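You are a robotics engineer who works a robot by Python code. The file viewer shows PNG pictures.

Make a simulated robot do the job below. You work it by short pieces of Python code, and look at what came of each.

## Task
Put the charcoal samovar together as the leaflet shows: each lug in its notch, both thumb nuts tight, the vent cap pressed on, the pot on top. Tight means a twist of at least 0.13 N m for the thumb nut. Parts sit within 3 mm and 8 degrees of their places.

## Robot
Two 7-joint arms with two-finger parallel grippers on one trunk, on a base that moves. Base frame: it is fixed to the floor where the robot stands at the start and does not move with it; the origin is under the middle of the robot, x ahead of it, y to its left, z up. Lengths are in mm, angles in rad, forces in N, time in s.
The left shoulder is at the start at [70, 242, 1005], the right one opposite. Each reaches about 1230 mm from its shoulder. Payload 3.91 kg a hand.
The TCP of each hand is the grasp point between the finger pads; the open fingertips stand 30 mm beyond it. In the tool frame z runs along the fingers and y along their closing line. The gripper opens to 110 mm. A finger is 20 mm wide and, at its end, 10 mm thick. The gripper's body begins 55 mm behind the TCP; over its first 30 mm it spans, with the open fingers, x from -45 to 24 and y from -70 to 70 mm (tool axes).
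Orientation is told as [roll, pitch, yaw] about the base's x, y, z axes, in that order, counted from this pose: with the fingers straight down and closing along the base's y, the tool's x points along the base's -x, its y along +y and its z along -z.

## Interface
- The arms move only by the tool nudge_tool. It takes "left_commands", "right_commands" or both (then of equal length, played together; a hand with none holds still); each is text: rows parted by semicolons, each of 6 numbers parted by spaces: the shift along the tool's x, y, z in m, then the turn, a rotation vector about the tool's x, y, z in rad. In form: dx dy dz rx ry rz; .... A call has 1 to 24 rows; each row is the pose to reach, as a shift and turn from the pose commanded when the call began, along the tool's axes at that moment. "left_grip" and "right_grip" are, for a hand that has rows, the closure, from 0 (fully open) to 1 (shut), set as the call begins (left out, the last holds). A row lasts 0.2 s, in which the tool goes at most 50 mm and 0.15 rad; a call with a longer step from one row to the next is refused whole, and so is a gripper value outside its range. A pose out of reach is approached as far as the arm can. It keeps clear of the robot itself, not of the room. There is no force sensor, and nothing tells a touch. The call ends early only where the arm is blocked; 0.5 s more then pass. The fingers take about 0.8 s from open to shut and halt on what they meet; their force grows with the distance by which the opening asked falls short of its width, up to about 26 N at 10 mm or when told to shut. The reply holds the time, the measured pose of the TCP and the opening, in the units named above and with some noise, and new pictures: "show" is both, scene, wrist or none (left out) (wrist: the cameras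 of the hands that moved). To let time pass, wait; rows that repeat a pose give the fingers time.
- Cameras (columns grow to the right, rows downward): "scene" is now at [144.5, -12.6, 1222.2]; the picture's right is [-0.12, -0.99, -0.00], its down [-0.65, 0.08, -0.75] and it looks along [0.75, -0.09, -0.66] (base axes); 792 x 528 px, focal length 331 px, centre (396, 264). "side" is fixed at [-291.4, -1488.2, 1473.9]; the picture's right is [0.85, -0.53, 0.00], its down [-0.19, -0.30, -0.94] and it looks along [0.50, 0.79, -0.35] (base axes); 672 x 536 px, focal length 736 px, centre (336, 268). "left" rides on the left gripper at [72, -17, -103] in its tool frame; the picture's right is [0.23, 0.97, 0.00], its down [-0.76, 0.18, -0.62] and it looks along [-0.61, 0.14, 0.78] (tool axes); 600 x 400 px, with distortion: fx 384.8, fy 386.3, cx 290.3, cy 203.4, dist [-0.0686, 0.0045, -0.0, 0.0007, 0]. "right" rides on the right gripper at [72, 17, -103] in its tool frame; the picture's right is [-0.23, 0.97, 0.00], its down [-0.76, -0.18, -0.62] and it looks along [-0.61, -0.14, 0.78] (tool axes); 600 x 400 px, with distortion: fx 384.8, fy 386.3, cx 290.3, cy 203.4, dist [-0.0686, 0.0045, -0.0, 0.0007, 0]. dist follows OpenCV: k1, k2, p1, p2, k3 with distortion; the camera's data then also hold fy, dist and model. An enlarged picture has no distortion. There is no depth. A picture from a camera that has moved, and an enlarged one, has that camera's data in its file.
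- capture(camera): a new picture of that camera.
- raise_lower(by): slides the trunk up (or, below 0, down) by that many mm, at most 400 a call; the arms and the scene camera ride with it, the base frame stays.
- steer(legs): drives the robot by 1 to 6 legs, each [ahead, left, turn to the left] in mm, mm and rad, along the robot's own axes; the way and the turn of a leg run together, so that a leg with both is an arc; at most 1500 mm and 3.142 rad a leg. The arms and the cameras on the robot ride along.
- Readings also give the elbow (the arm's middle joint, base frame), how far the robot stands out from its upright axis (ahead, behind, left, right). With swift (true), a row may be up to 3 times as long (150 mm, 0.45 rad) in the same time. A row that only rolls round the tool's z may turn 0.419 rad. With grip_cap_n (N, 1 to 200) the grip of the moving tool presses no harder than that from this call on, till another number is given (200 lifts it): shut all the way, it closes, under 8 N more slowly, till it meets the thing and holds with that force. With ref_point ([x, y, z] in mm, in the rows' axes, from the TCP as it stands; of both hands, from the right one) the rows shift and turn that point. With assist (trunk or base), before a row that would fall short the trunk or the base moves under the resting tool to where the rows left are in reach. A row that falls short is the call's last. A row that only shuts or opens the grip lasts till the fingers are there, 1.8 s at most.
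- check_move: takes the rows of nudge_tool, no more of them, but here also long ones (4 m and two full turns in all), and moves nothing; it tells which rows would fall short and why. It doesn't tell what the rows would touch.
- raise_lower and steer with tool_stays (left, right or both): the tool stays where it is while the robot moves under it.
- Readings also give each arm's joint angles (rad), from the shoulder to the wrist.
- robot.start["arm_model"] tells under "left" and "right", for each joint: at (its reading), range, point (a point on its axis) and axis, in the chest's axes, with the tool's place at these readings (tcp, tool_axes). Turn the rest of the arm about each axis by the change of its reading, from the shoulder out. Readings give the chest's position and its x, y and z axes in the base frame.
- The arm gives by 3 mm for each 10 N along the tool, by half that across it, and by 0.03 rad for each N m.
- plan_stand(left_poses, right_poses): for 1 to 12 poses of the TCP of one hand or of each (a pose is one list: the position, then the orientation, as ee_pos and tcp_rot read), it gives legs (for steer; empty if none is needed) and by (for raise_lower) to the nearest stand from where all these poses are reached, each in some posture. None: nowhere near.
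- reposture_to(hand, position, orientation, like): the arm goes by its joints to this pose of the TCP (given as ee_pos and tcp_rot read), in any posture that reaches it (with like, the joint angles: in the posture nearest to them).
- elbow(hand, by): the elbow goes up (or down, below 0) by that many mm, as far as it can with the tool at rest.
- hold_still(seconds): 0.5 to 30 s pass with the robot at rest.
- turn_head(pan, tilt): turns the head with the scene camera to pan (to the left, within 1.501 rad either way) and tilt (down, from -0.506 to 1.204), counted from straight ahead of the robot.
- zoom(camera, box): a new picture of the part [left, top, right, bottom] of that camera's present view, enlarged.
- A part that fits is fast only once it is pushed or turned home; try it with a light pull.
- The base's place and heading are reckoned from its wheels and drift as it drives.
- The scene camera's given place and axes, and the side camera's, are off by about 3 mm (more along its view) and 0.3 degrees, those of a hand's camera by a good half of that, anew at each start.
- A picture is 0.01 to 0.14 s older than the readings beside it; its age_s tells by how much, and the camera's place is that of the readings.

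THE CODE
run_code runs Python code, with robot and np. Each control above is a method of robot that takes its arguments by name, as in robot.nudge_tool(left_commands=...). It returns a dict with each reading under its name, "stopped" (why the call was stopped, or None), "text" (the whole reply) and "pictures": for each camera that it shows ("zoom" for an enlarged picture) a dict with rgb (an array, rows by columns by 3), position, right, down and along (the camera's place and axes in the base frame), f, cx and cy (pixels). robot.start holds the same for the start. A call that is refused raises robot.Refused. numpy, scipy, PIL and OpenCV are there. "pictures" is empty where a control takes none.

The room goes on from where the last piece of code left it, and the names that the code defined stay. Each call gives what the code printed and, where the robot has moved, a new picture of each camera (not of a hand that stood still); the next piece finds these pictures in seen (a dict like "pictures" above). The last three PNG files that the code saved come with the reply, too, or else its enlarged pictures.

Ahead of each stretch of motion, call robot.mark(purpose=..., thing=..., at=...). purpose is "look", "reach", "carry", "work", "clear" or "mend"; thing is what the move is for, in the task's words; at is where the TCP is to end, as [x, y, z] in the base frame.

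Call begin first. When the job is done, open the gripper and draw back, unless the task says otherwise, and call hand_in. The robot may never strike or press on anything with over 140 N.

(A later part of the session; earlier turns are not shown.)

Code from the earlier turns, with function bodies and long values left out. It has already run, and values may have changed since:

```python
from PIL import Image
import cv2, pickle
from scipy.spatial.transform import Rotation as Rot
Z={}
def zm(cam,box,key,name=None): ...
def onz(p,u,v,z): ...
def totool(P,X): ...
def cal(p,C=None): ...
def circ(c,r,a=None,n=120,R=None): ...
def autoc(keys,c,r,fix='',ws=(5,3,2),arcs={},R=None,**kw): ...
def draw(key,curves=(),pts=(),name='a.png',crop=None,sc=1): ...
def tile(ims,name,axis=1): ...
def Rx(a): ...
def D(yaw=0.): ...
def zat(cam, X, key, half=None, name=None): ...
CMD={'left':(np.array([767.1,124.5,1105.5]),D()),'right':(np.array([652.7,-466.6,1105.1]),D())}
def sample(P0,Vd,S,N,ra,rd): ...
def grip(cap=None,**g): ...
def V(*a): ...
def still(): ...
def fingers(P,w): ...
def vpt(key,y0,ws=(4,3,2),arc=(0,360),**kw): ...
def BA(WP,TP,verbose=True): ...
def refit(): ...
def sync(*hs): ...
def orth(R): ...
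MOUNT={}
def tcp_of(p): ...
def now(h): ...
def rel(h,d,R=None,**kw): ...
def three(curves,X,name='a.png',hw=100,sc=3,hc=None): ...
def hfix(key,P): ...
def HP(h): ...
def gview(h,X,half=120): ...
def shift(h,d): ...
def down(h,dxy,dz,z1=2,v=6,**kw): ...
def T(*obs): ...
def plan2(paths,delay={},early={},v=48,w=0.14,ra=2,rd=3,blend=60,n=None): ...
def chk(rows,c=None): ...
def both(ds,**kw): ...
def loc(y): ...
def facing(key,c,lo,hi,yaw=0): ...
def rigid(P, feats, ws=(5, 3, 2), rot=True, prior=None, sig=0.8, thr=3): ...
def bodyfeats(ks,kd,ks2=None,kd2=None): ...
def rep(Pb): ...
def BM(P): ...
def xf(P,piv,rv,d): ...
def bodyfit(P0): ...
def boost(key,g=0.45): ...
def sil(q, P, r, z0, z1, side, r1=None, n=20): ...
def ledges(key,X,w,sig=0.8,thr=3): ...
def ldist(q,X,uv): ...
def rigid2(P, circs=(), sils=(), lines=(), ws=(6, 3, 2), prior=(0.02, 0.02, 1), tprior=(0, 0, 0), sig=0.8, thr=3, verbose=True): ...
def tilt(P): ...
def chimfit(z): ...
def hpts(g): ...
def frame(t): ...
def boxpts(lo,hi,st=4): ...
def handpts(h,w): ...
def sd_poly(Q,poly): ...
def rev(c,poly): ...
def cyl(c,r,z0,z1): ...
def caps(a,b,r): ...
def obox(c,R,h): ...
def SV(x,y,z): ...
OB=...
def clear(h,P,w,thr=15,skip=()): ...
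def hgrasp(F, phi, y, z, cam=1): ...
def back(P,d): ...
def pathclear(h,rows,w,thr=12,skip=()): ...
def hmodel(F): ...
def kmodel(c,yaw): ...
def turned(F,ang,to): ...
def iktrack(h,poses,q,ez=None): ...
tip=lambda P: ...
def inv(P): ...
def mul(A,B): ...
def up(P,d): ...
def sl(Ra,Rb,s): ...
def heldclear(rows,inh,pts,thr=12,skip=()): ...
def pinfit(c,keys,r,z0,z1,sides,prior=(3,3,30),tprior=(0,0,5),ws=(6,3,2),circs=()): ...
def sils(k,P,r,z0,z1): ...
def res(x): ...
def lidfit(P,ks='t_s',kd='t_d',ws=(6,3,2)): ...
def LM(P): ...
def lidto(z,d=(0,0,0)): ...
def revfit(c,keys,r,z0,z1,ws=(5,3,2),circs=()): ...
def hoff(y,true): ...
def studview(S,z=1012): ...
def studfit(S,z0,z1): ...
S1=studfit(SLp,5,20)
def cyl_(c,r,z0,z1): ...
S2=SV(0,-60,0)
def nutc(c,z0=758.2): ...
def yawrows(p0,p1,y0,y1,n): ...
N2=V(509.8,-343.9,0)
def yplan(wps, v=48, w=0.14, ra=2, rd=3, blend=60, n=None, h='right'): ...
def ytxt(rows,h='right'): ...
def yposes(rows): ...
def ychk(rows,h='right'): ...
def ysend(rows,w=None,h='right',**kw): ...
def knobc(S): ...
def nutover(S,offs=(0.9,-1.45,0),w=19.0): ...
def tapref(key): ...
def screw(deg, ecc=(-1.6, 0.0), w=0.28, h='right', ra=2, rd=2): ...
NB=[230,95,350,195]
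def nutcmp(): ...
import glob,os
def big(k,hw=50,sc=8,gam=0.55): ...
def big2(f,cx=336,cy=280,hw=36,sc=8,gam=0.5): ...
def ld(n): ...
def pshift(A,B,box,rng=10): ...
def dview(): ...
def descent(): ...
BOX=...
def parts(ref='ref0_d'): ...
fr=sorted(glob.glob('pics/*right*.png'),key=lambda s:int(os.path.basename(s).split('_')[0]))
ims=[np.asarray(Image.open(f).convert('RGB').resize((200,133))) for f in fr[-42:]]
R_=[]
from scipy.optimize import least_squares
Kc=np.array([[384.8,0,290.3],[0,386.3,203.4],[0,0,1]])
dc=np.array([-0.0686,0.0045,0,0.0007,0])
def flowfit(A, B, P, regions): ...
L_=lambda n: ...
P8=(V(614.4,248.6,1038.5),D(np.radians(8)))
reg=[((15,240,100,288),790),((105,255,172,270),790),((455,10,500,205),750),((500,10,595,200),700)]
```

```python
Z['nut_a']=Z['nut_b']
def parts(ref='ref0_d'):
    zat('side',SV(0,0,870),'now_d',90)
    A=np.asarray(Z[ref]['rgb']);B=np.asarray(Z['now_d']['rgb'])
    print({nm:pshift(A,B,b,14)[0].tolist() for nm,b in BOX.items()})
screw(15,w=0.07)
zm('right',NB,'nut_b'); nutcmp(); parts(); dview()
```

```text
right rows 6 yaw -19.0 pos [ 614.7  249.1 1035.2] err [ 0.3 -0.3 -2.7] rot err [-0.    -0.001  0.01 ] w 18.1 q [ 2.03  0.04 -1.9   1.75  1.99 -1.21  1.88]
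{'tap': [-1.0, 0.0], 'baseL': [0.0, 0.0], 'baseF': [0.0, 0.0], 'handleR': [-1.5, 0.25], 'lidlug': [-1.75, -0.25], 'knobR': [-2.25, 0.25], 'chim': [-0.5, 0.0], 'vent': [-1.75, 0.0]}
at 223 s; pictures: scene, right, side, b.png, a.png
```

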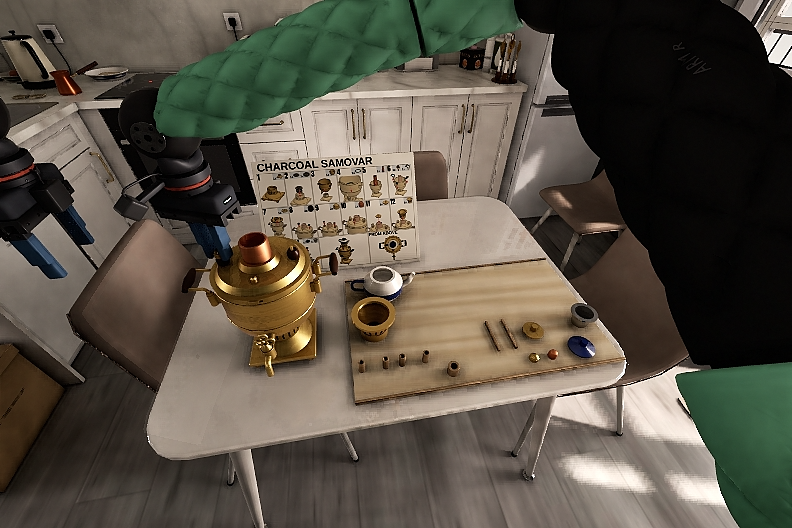

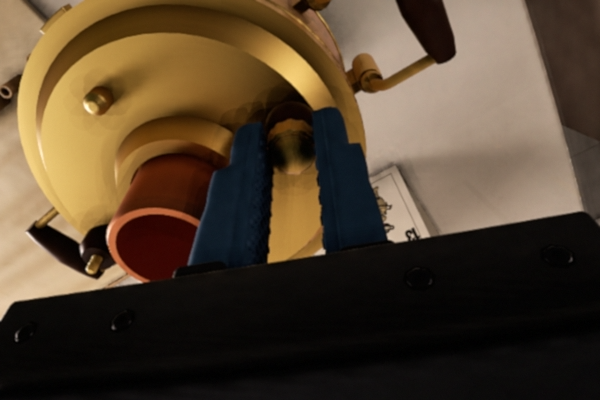

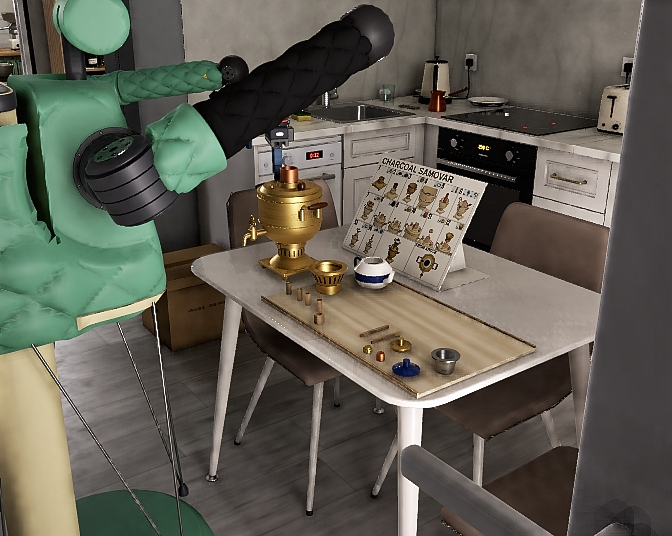

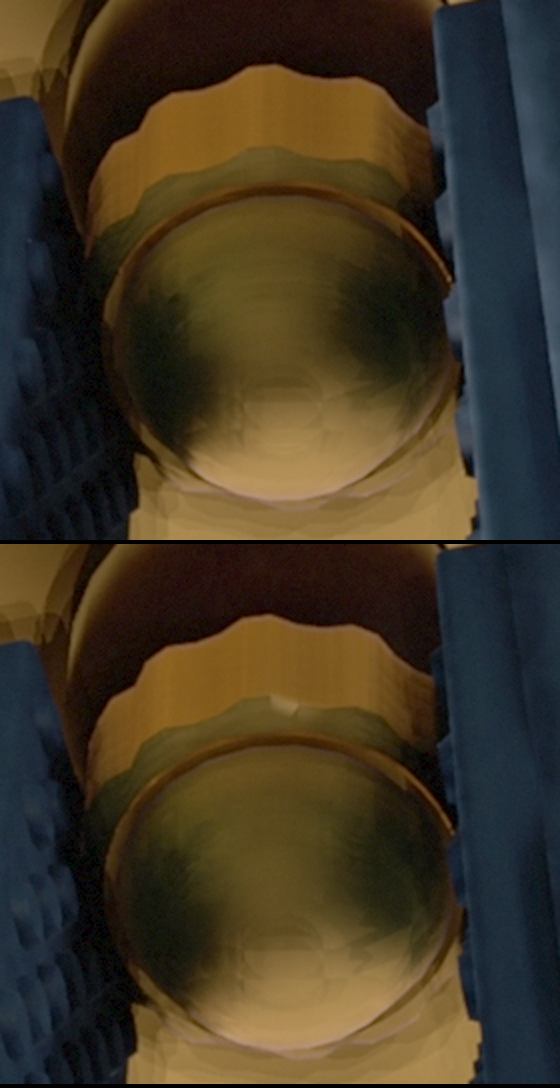

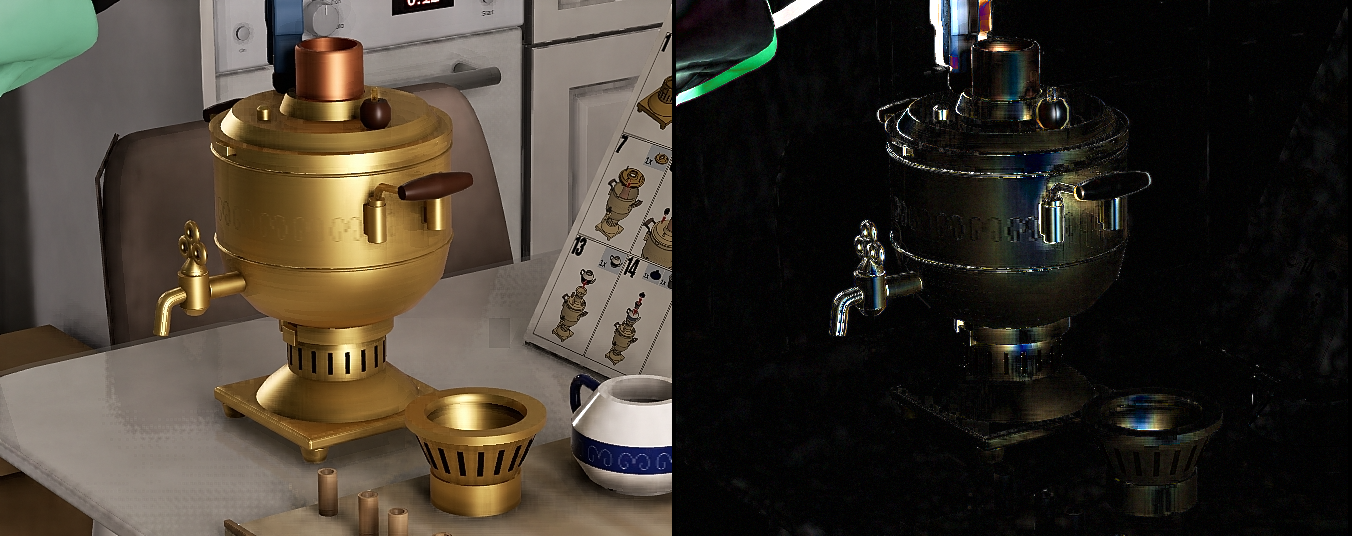

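```python
Z['nut_a']=Z['nut_b']
screw(10,w=0.07)
zm('right',NB,'nut_b'); nutcmp(); parts()
PA=np.asarray(robot.capture(camera='right')['pictures']['right']['rgb']).copy()
```

```text
right rows 5 yaw -29.0 pos [ 615.1  249.3 1035.4] err [ 0.5 -0.3 -2.5] rot err [0.002 0.002 0.004] w 18.8 q [ 2.05  0.04 -1.92  1.75  2.01 -1.2   2.05]
{'tap': [-1.0, -0.75], 'baseL': [0.0, 0.0], 'baseF': [0.0, 0.0], 'handleR': [-1.5, 0.75], 'lidlug': [-1.0, -0.75], 'knobR': [-1.25, 0.5], 'chim': [0.75, 0.25], 'vent': [-0.5, -0.25]}
at 225 s; pictures: scene, right, side, b.png
```

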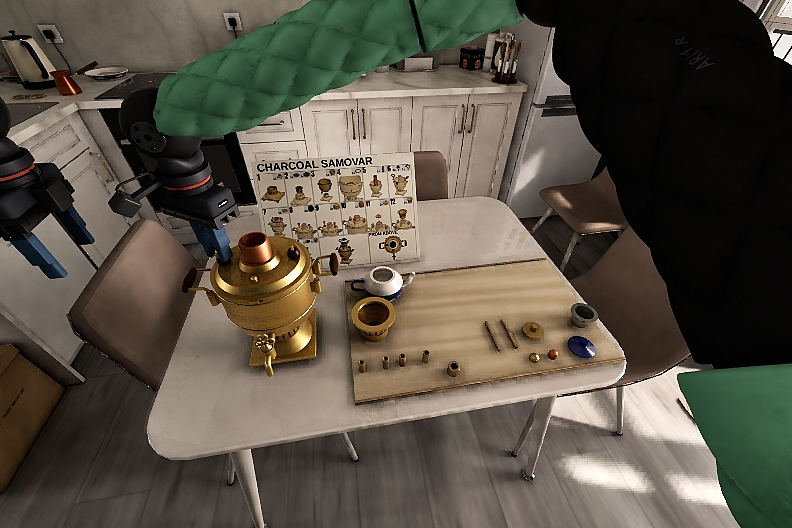

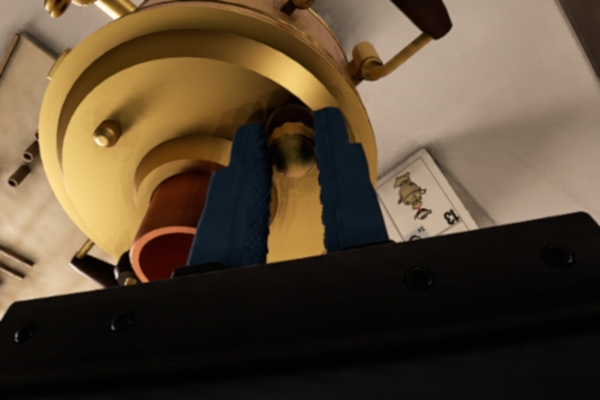

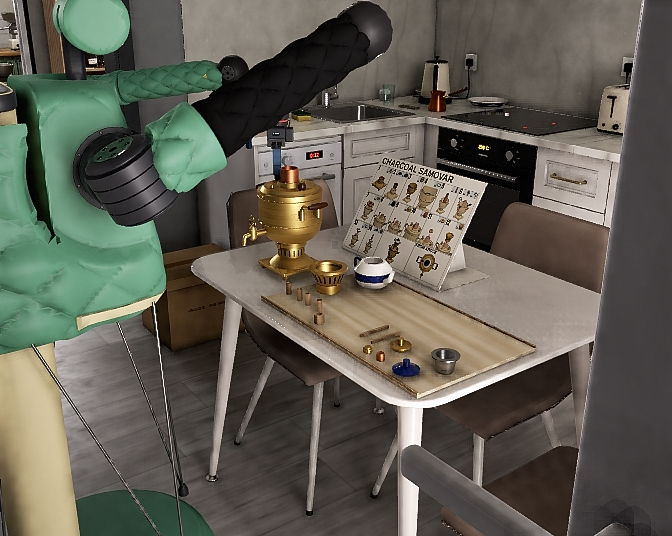

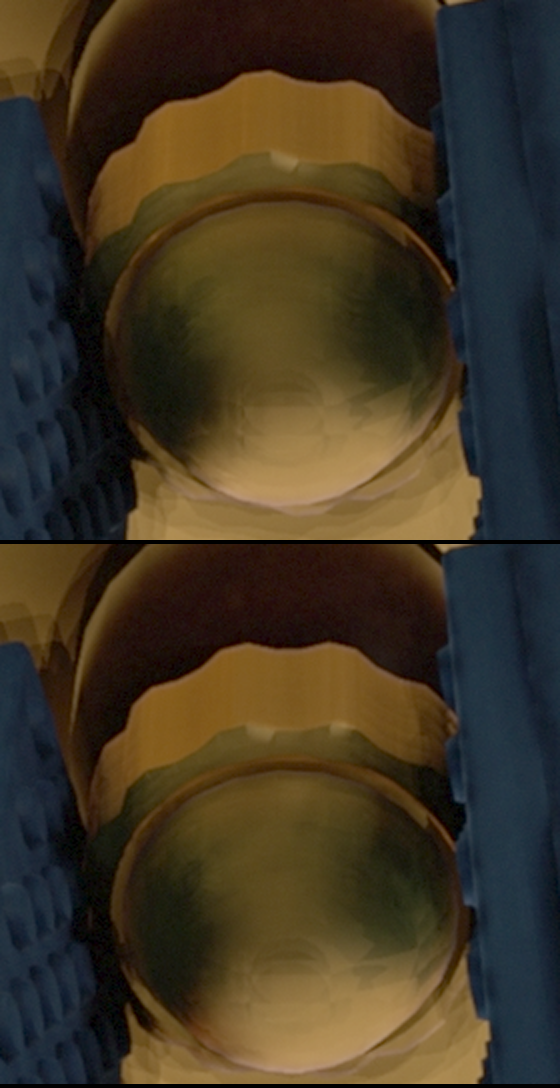

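```python
c,R=CMD['right']
robot.mark(purpose='clear',thing='first thumb nut',at=[float(c[0]),float(c[1]),1085.])
grip(right=29.5)
PB=np.asarray(robot.capture(camera='right')['pictures']['right']['rgb']).copy()
print(flowfit(PB,PA,CMD['right'],[((395,145,480,232),770),((545,5,598,110),750),((2,30,35,285),760),((35,235,65,290),760)]))
parts(); dview()
zat('side',V(S2[0],S2[1],1008),'t_d'); zat('scene',V(S2[0],S2[1],1008),'t_s')
cur=[np.vstack([circ([S2[0],S2[1],z],2.4,n=12) for z in (1007,1015.3)]),knobc(S2)]
tile([draw('t_d',cur,name=None,crop=[286,218,386,318],sc=6),draw('t_s',cur,name=None,crop=[336,204,456,324],sc=5)],'b.png')
```

```text
right rows 1 pos [ 614.9  247.1 1036.3] err [ 0.3 -2.5 -1.6] rot err [0.001 0.001 0.   ] w 29.7 q [ 2.05  0.04 -1.92  1.75  2.01 -1.2   2.05] el [558.6, -230.0, 1399.4]
(array([ 0.39, -0.61,  2.63,  0.2 ,  1.01, -0.21]), 0.46)
{'tap': [-1.0, -0.75], 'baseL': [0.0, 0.0], 'baseF': [0.0, 0.0], 'handleR': [-1.5, 0.25], 'lidlug': [-1.0, -0.75], 'knobR': [-1.25, 0.25], 'chim': [0.75, 0.0], 'vent': [-0.5, -0.25]}
at 225 s; pictures: scene, right, side, a.png, b.png
```

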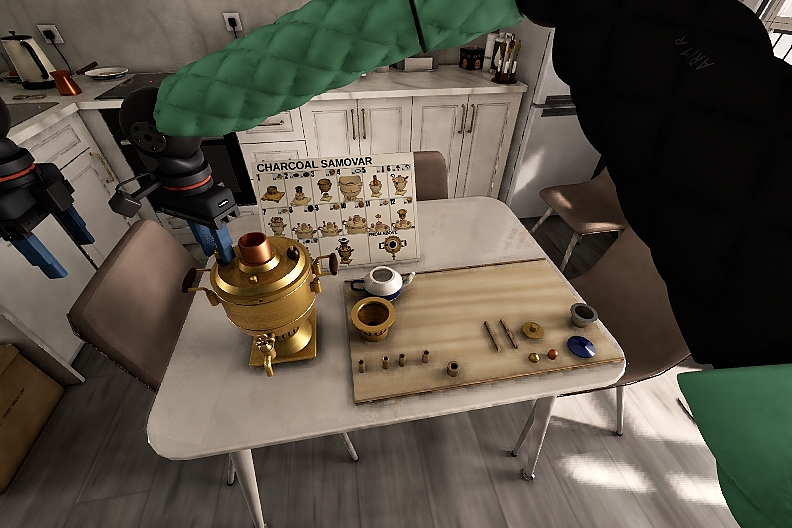

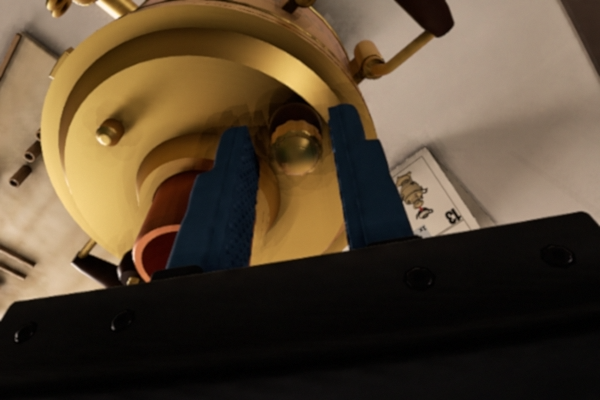

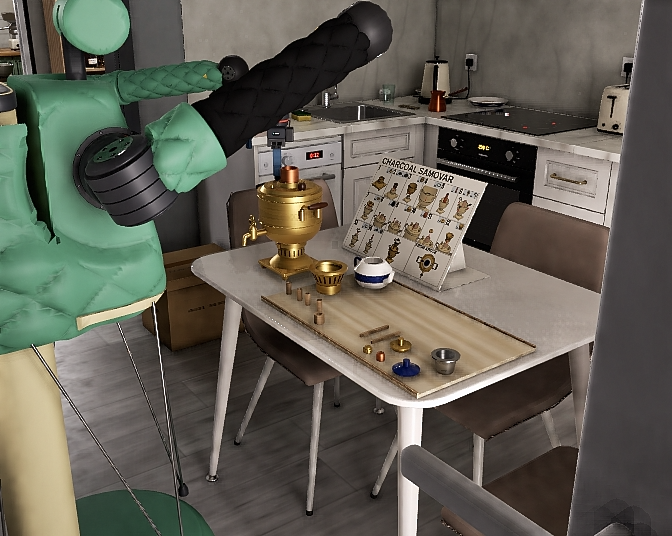

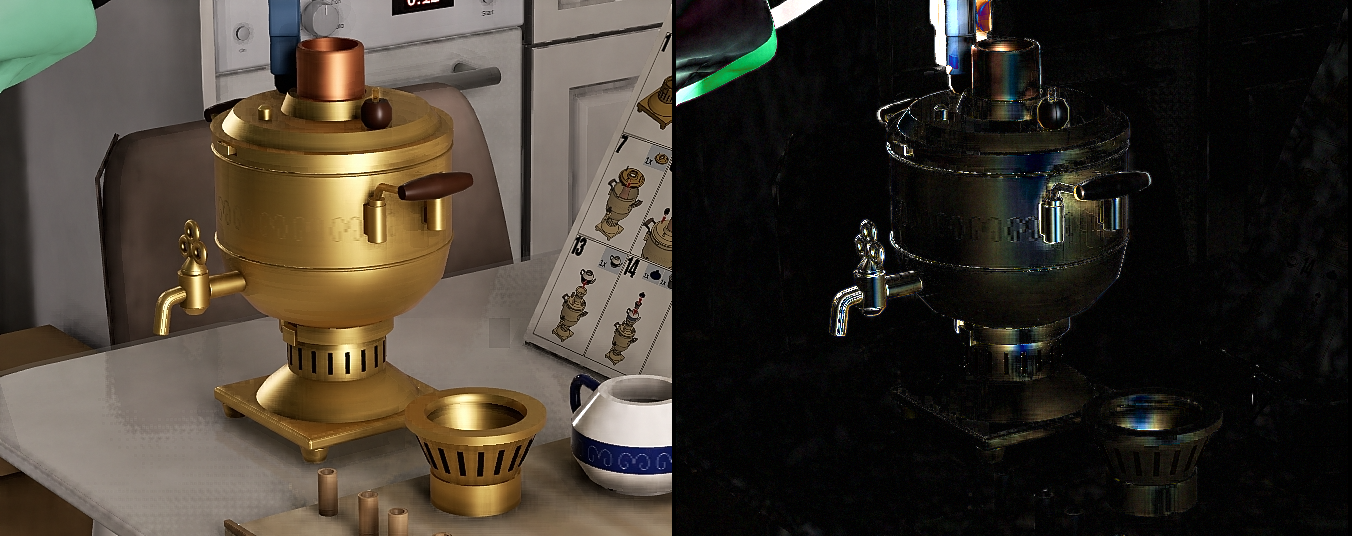

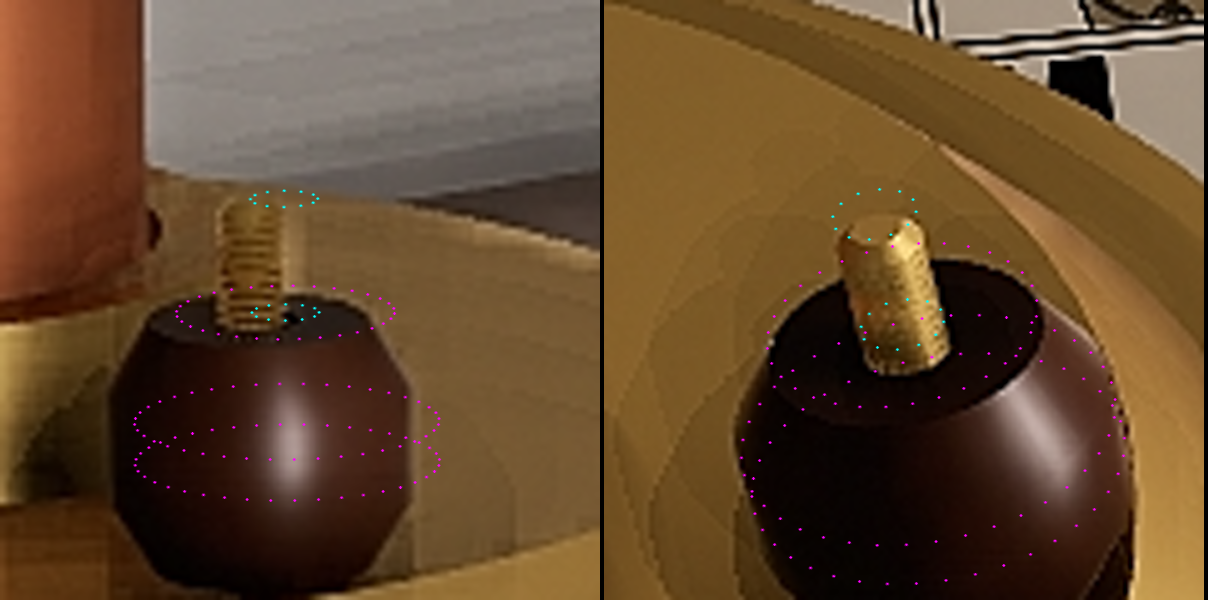

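```python
print(flowfit(PB,PA,CMD['right'],[((420,145,480,228),770),((545,5,598,110),750),((2,30,35,285),760),((35,235,65,290),760)]))
s2=T(('t_d',286+250/6-0.5,218+203/6-0.5),('t_s',336+(879-604)/5-0.5,204+230/5-0.5)); print('right stud top',s2)
S2=V(s2[0][0],s2[0][1],0); OB['knobR']=cyl_(S2,11,989,1007); OB['nutL']=cyl_(S1,10.5,1007,1022.5)
c,R=CMD['right']
print(clear('right',(N2+[0,0,790],D(np.radians(97))),28,thr=12))
rows=yplan([(c+[0,0,50],-22,25),(V(565,0,1085),25,120),(V(N2[0],N2[1],905),88,60),(V(N2[0],N2[1]+1,812),97)])
print(len(rows),pathclear('right',yposes(rows),29.5)); t=ychk(rows); print(t[:300])
if 'every row is in reach' in t and len(rows)<=24:
    robot.mark(purpose='reach',thing='second thumb nut',at=[509.8,-343.9,790.])
    ysend(rows)
    gview('right',N2+[0,0,770],110)
```

```text
(array([ 0.59,  1.38,  1.96,  1.02,  1.13, -0.04]), 0.11)
right stud top (array([ 621.904,  127.547, 1015.853]), [0.4, 0.4])
[(1.8, 'f+', 'board'), (1.8, 'f-', 'board'), (3.4, 'f+', 'nut2'), (3.6, 'f-', 'nut2'), (5.0, 'f+', 'lip'), (9.4, 'f+', 'table'), (9.4, 'f-', 'table')]
19 {('f-', 'nutL'): (3.9, 0), ('f+', 'nutL'): (5.6, 0), ('f-', 'chim'): (11.9, 0), ('f+', 'nut2'): (9.9, 18), ('f-', 'nut2'): (10.1, 18)}
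every row is in reach
right rows 19 yaw 97.0 pos [ 510.4 -343.7  810.1] err [ 0.6 -0.8 -1.9] rot err [ 0.002  0.004 -0.004] w 29.7 q [ 1.73  1.27 -2.14  2.35  1.31 -1.24 -0.58]
at 230 s; pictures: scene, right, side, 838_zoom.png, 840_zoom.png, 842_zoom.png
```

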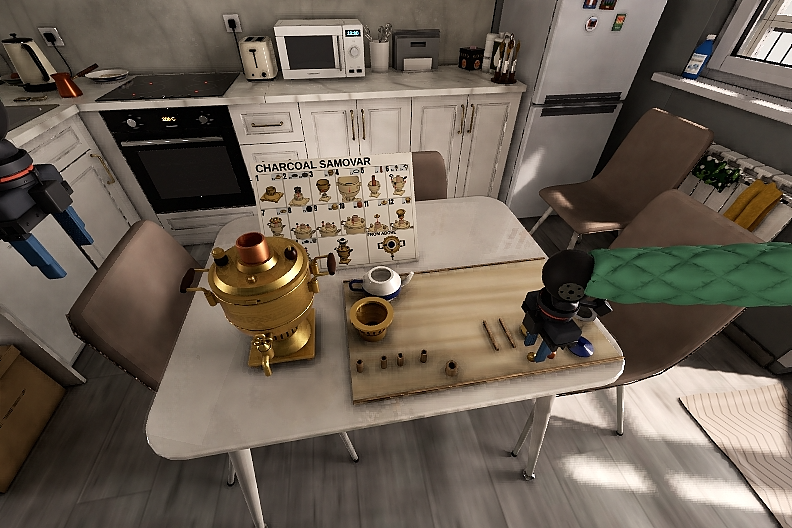

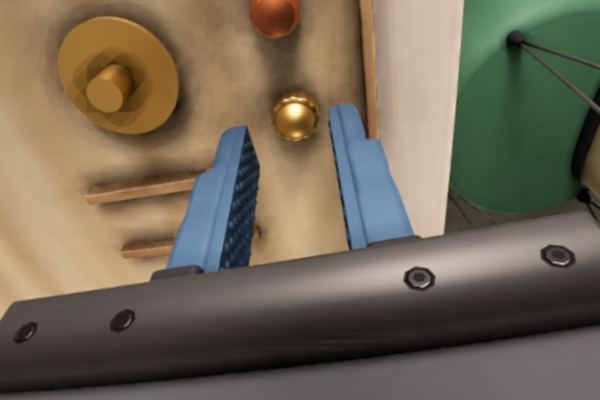

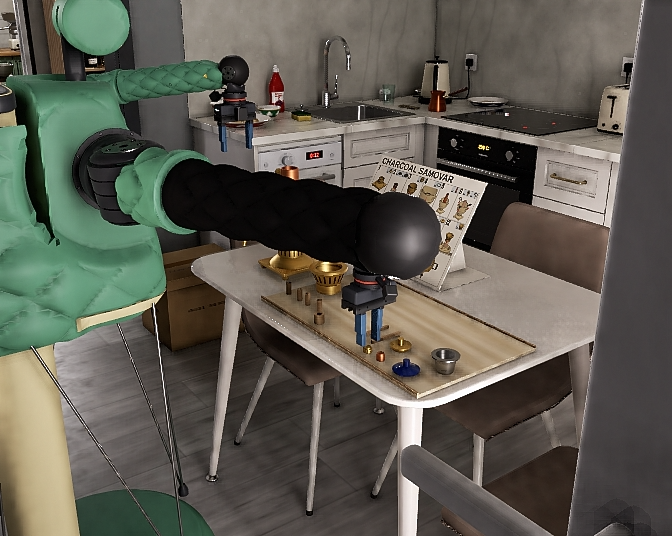

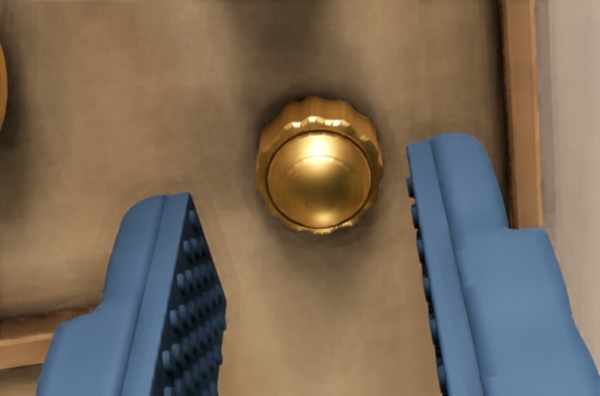

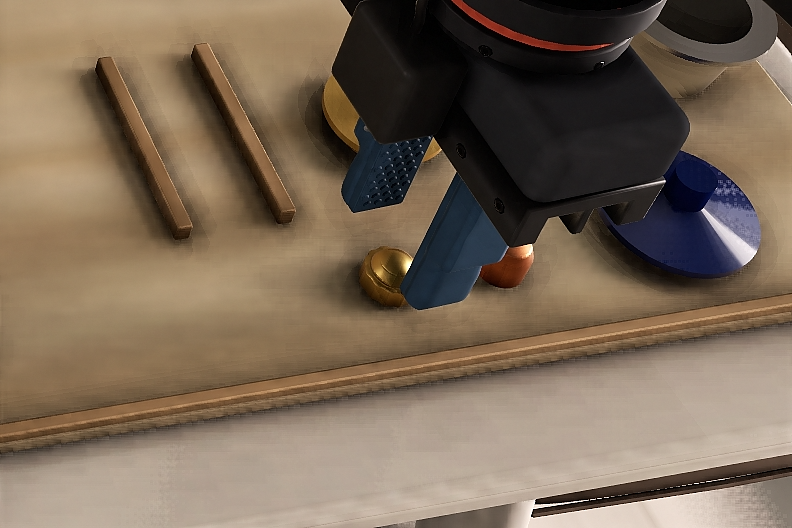

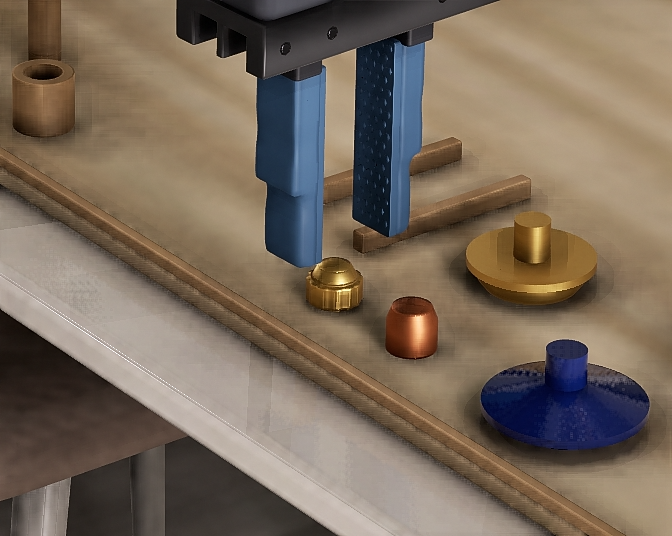

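```python
y=autoc(['h'],onz(cal(Z['h']),319,180,767.7),8.0,fix='z',ws=(4,3,2)); print(y)
p=y[0][:3]; tg=V(p[0],p[1],0)+CMD['right'][1]@V(-0.5,0,0)*[1,1,0]
print(tg,N2)
assert np.linalg.norm(tg-N2)<2.5
ysend(yplan([(tg+[0,0,802],97,6),(tg+[0,0,790.0],97)],v=12))
grip(right=0)
gview('right',N2+[0,0,768],90)
```

```text
(array([ 508.484, -343.296,  767.7  ,    8.061]), 0.18, 77)
[ 508.423 -342.8      0.   ] [ 509.8 -343.9    0. ]
right rows 4 yaw 97.0 pos [ 509.4 -343.9  787.7] err [ 1.  -1.1 -2.3] rot err [ 0.002  0.004 -0.004] w 29.7 q [ 1.7   1.26 -2.14  2.33  1.27 -1.22 -0.57]
right rows 1 pos [ 509.2 -343.4  787.5] err [ 0.8 -0.6 -2.5] rot err [0.003 0.004 0.004] w 19.1 q [ 1.7   1.25 -2.14  2.33  1.27 -1.22 -0.58] el [268.9, -747.8, 1163.3]
at 232 s; pictures: scene, right, side, 847_zoom.png, 849_zoom.png, 851_zoom.png
```

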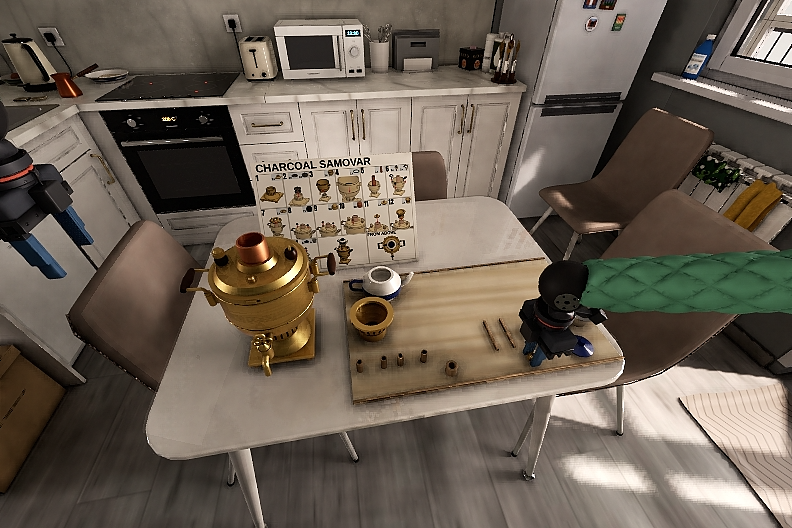

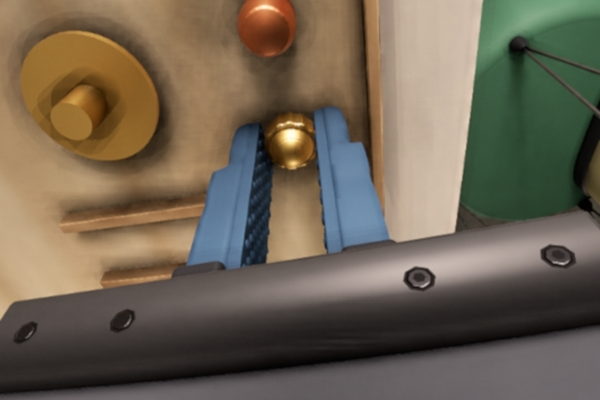

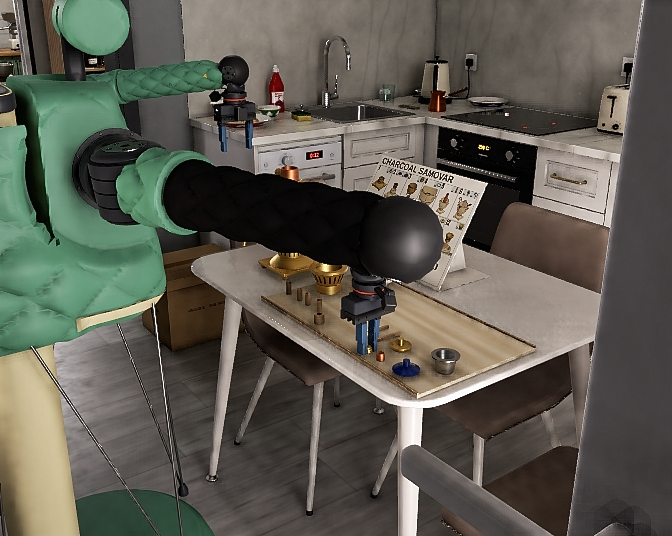

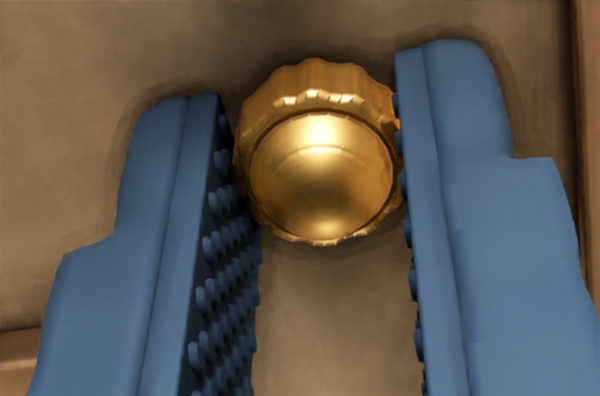

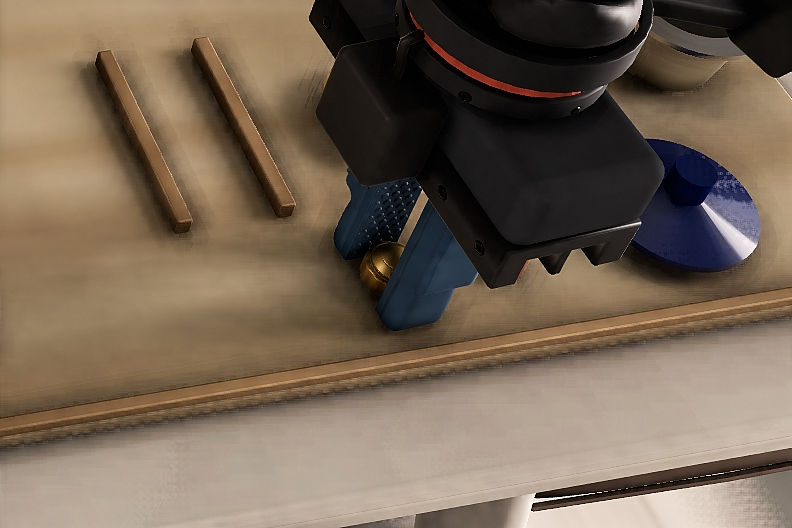

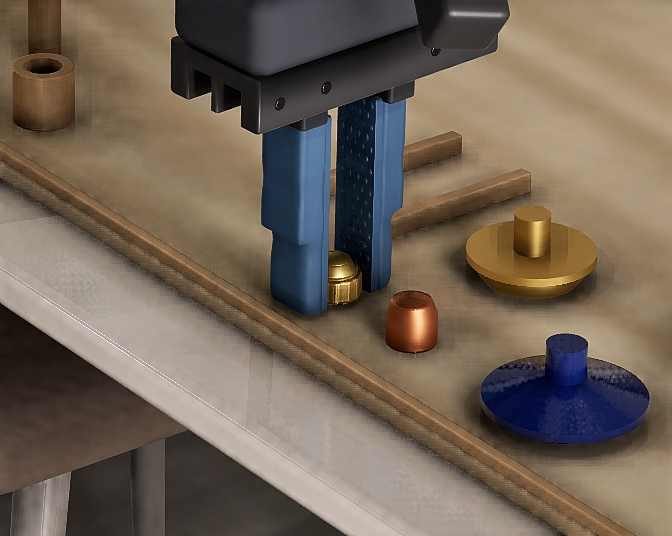

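```python
y=autoc(['h'],onz(cal(Z['h']),324,177,767.7),8.0,fix='z',ws=(4,3,2)); NUTt=totool(HP('right'),y[0][None,:3])[0]; print(y,NUTt)
c,R=CMD['right']; OB.pop('nut2',None)
e=D(np.radians(238))@(NUTt*[1,1,0]); tgt=V(S2[0]-e[0]-0.8,S2[1]-e[1]+1.3,1050.3); print(tgt)
rows=yplan([(c+[0,0,110],112,60),(V(560,-60,1075),200,130),(tgt+[0,0,25],236,22),(tgt,238)],rd=4)
print(len(rows),pathclear('right',yposes(rows),20)); t=ychk(rows); print(t[:300])
if 'every row is in reach' in t and len(rows)<=24:
    robot.mark(purpose='carry',thing='second thumb nut',at=[float(tgt[0]),float(tgt[1]),1039.3])
    ysend(rows)
    studview(S2,1018); nutover(S2,(0.8,-1.3,0),19.1)
```

```text
(array([ 508.657, -343.329,  767.7  ,    8.128]), 0.25, 78) [ 0.554 -0.168 22.3  ]
[ 620.953  128.288 1050.3  ]
21 {('f+', 'studR'): (6.6, 20), ('f-', 'studR'): (12.0, 20)}
every row is in reach
right rows 21 yaw 238.0 pos [ 620.6  125.9 1047.9] err [-0.4 -2.4 -2.4] rot err [ 0.002 -0.001  0.   ] w 19.1 q [ 1.85  0.32 -1.7   1.92  1.8  -1.44 -2.58]
nut model [ 621.904  127.547 1028.   ]
at 238 s; pictures: scene, right, side, a.png
```

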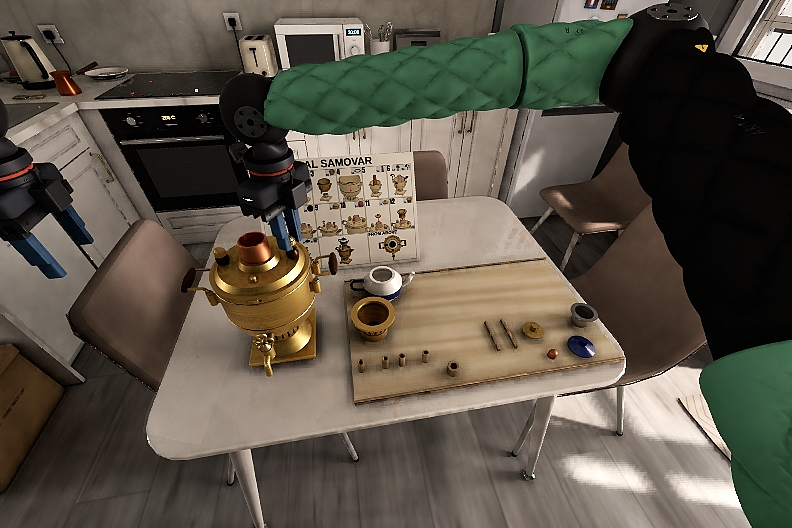

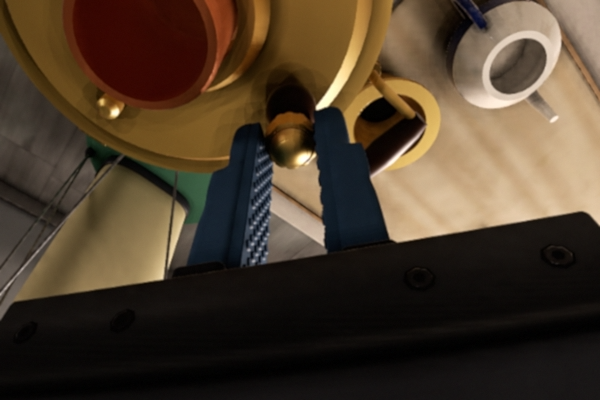

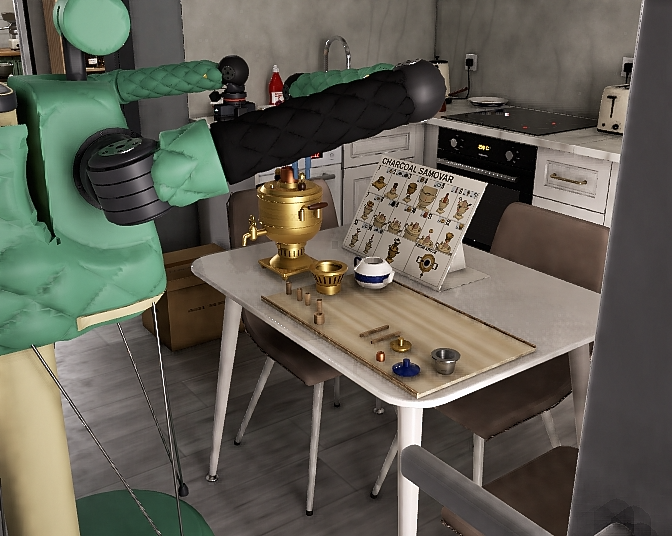

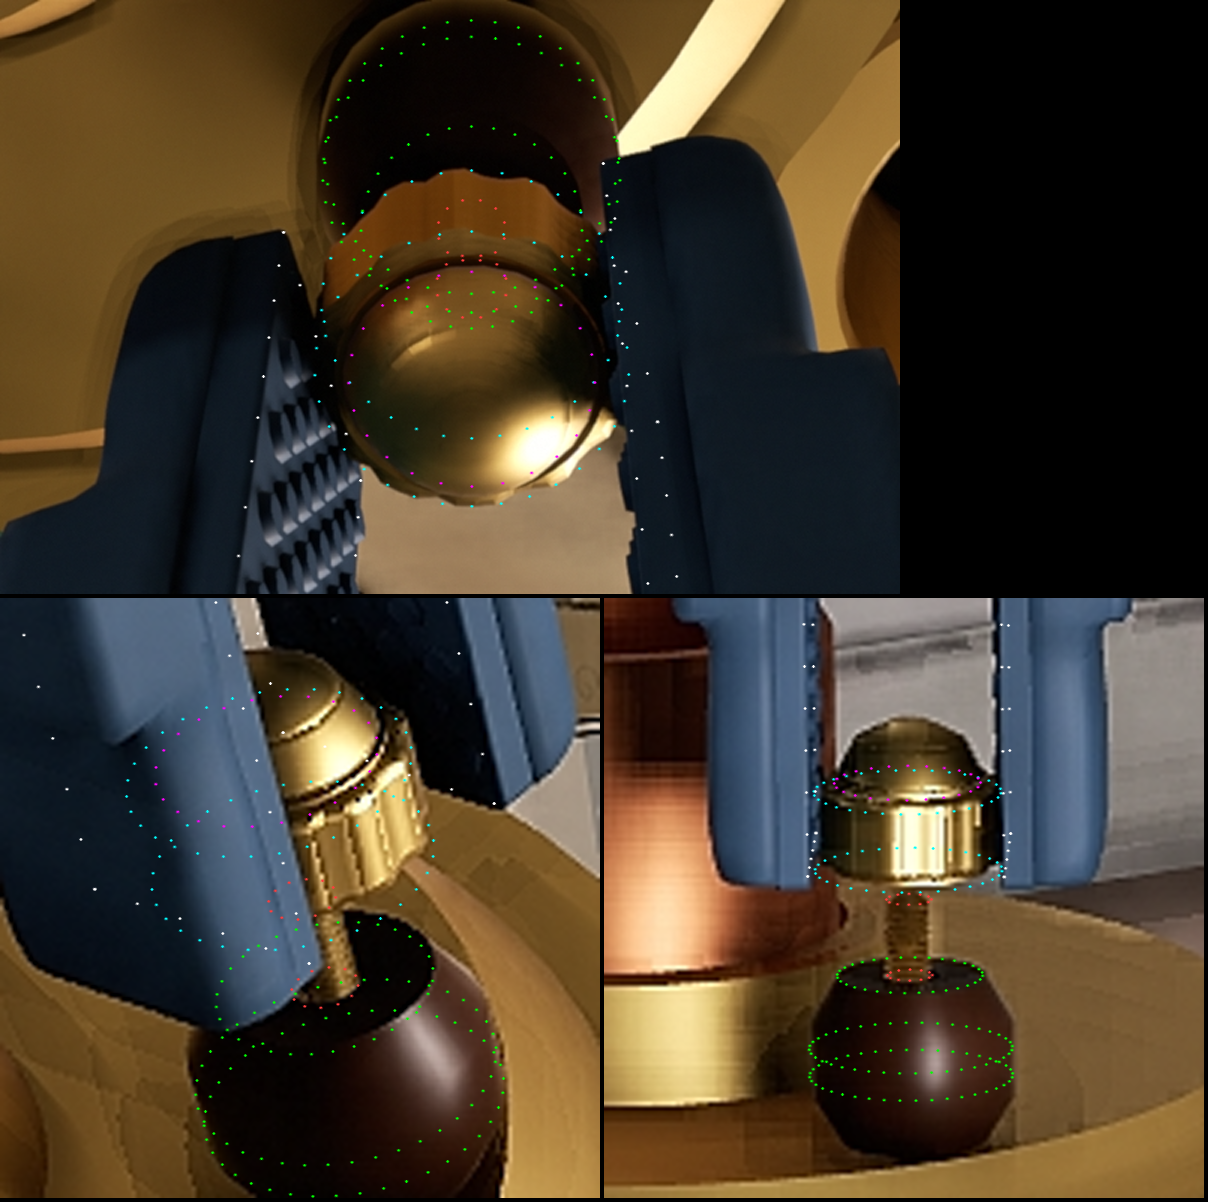

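```python
c,R=CMD['right']
ysend(yplan([(c+[0,0,-10.8],238)],v=2.5))
studview(S2,1018); nutover(S2,(0.8,-1.3,0),19.1)
```

```text
right rows 7 yaw 238.0 pos [ 620.5  126.3 1038.6] err [-0.5 -2.  -0.9] rot err [ 0.001 -0.002  0.   ] w 19.1 q [ 1.84  0.31 -1.7   1.92  1.78 -1.44 -2.57]
nut model [ 621.904  127.547 1017.2  ]
at 239 s; pictures: scene, right, side, a.png
```

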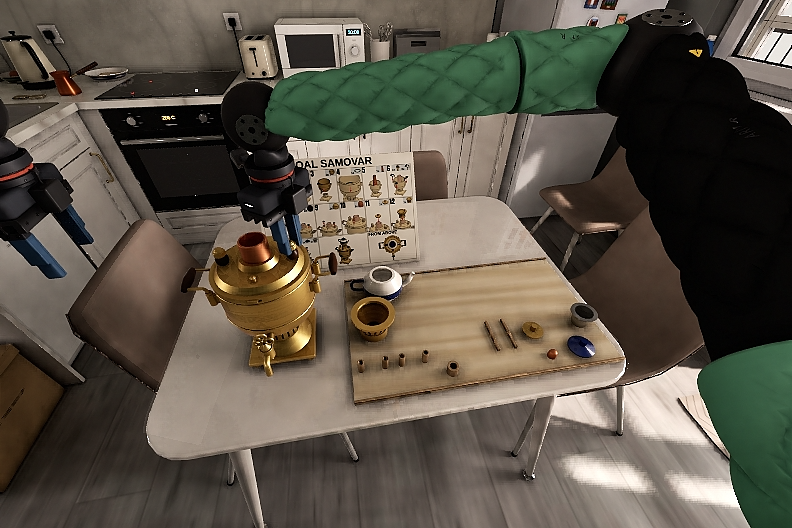

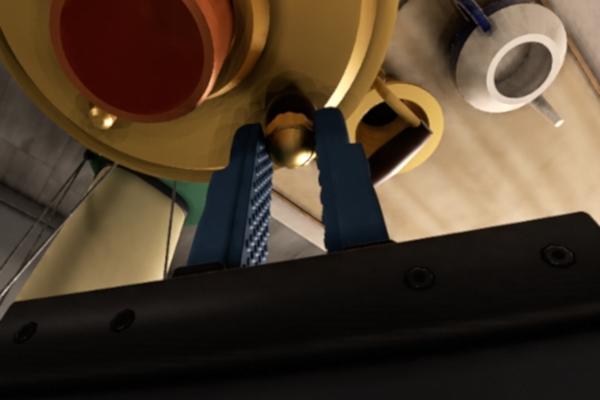

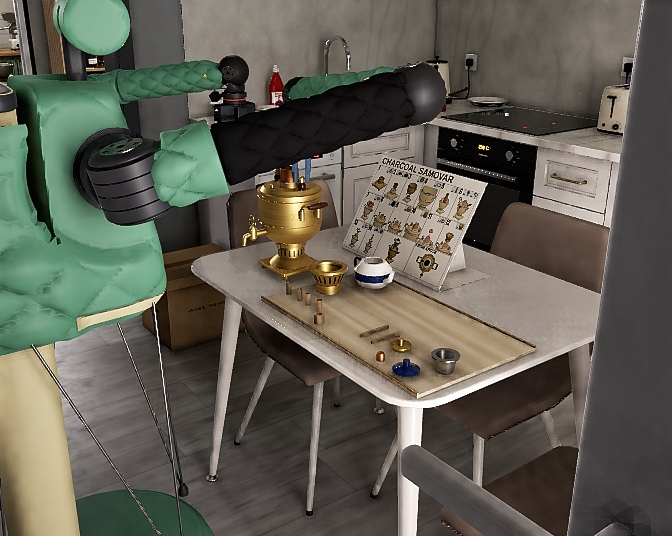

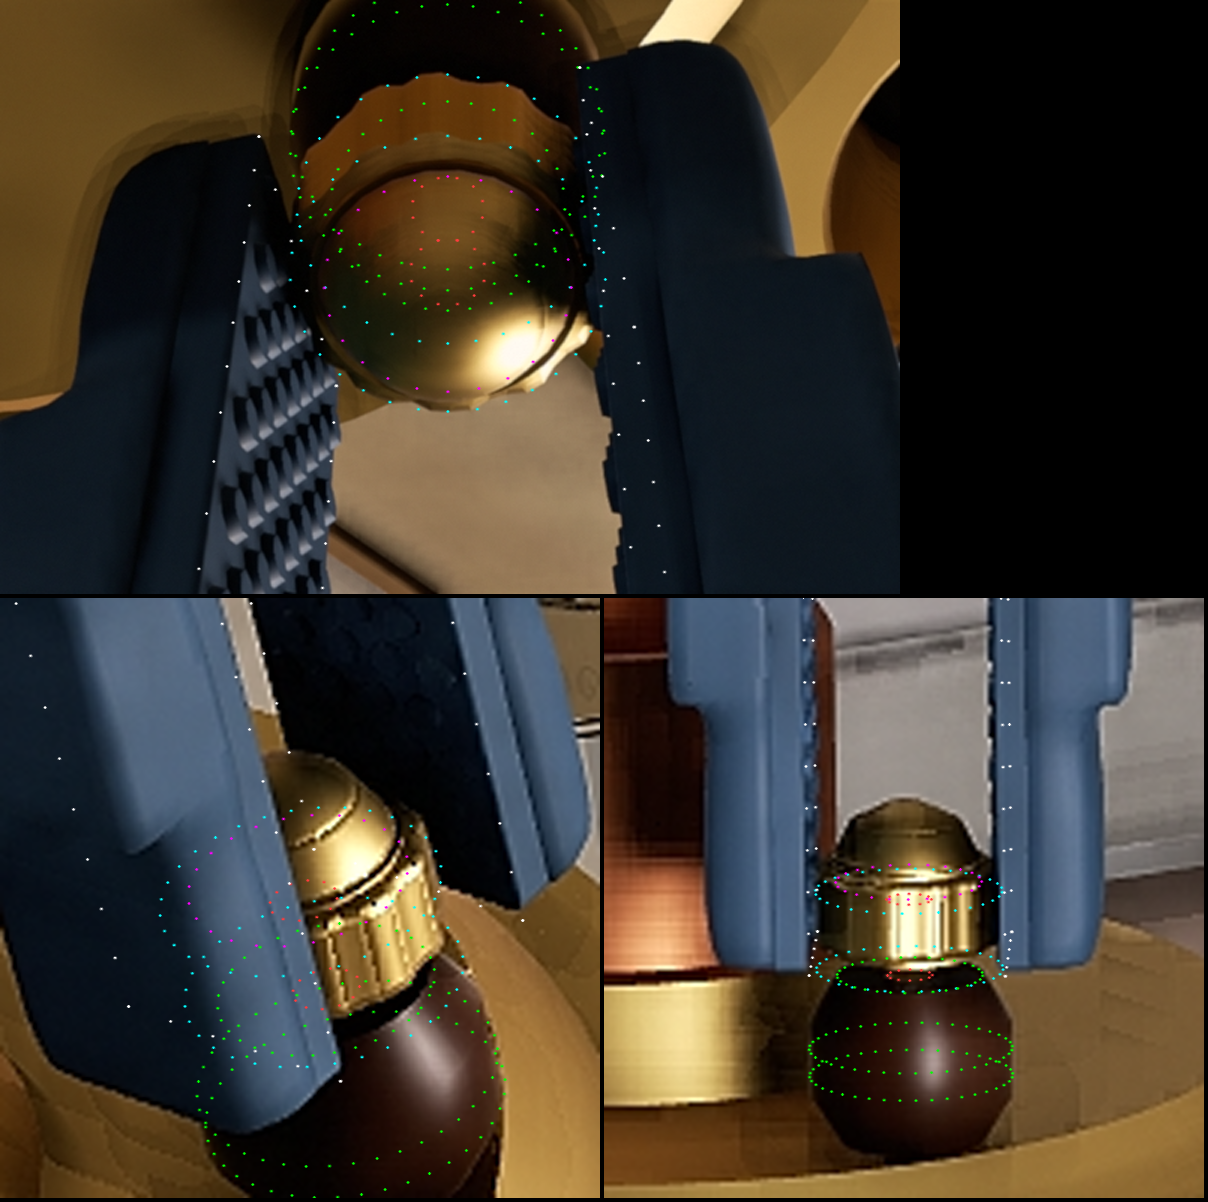

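```python
EC=(0.5,0.15)
def gapview(key): 
    zat('side',V(S2[0],S2[1],1008),key); return big(key,45,5,0.7)
G=[gapview('g0')]
zat('side',SV(0,0,870),'ref1_d',90); Z['ref_d']=Z['ref1_d']
robot.mark(purpose='work',thing='second thumb nut',at=[float(x) for x in CMD['right'][0]])
zm('right',NB,'nut_a'); screw(312,EC,w=0.3); zm('right',NB,'nut_b'); nutcmp(); os.replace('b.png','c.png')
grip(right=28); G.append(gapview('g1'))
screw(-312,EC,w=0.4); G.append(gapview('g2')); grip(right=0)
zm('right',NB,'nut_a'); screw(312,EC,w=0.3); zm('right',NB,'nut_b'); nutcmp(); G.append(gapview('g3'))
tile(G,'a.png'); parts('ref1_d')
```

```text
right rows 20 yaw -74.0 pos [ 621.5  127.1 1038.4] err [ 0.2 -1.  -1.1] rot err [-0.002  0.    -0.004] w 19.1 q [ 2.37  0.07 -2.28  1.92  2.32 -0.88  2.56]
right rows 1 pos [ 621.1  127.5 1037.3] err [-0.2 -0.6 -2.2] rot err [-0.003  0.002 -0.004] w 27.8 q [ 2.37  0.07 -2.28  1.92  2.32 -0.88  2.56] el [463.0, -249.9, 1533.4]
right rows 16 yaw 238.0 pos [ 622.1  125.9 1036.6] err [ 1.1 -2.4 -2.9] rot err [0.002 0.002 0.006] w 27.8 q [ 1.82  0.32 -1.69  1.92  1.77 -1.45 -2.58]
right rows 1 pos [ 622.1  126.1 1036.3] err [ 1.1 -2.2 -3.2] rot err [ 0.001  0.004 -0.004] w 18.9 q [ 1.82  0.32 -1.69  1.92  1.77 -1.45 -2.57] el [582.9, -374.8, 1286.2]
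right rows 20 yaw -74.0 pos [ 622.3  126.3 1036.5] err [ 1.  -1.8 -3. ] rot err [-0.001  0.003  0.001] w 18.9 q [ 2.36  0.08 -2.26  1.92  2.3  -0.89  2.57]
{'tap': [-0.5, -0.25], 'baseL': [0.0, 0.0], 'baseF': [0.0, 0.0], 'handleR': [-0.5, 0.0], 'lidlug': [0.0, -0.25], 'knobR': [0.25, -0.5], 'chim': [6.0, 6.5], 'vent': [0.0, -1.0]}
at 253 s; pictures: scene, right, side, c.png, b.png, a.png
```

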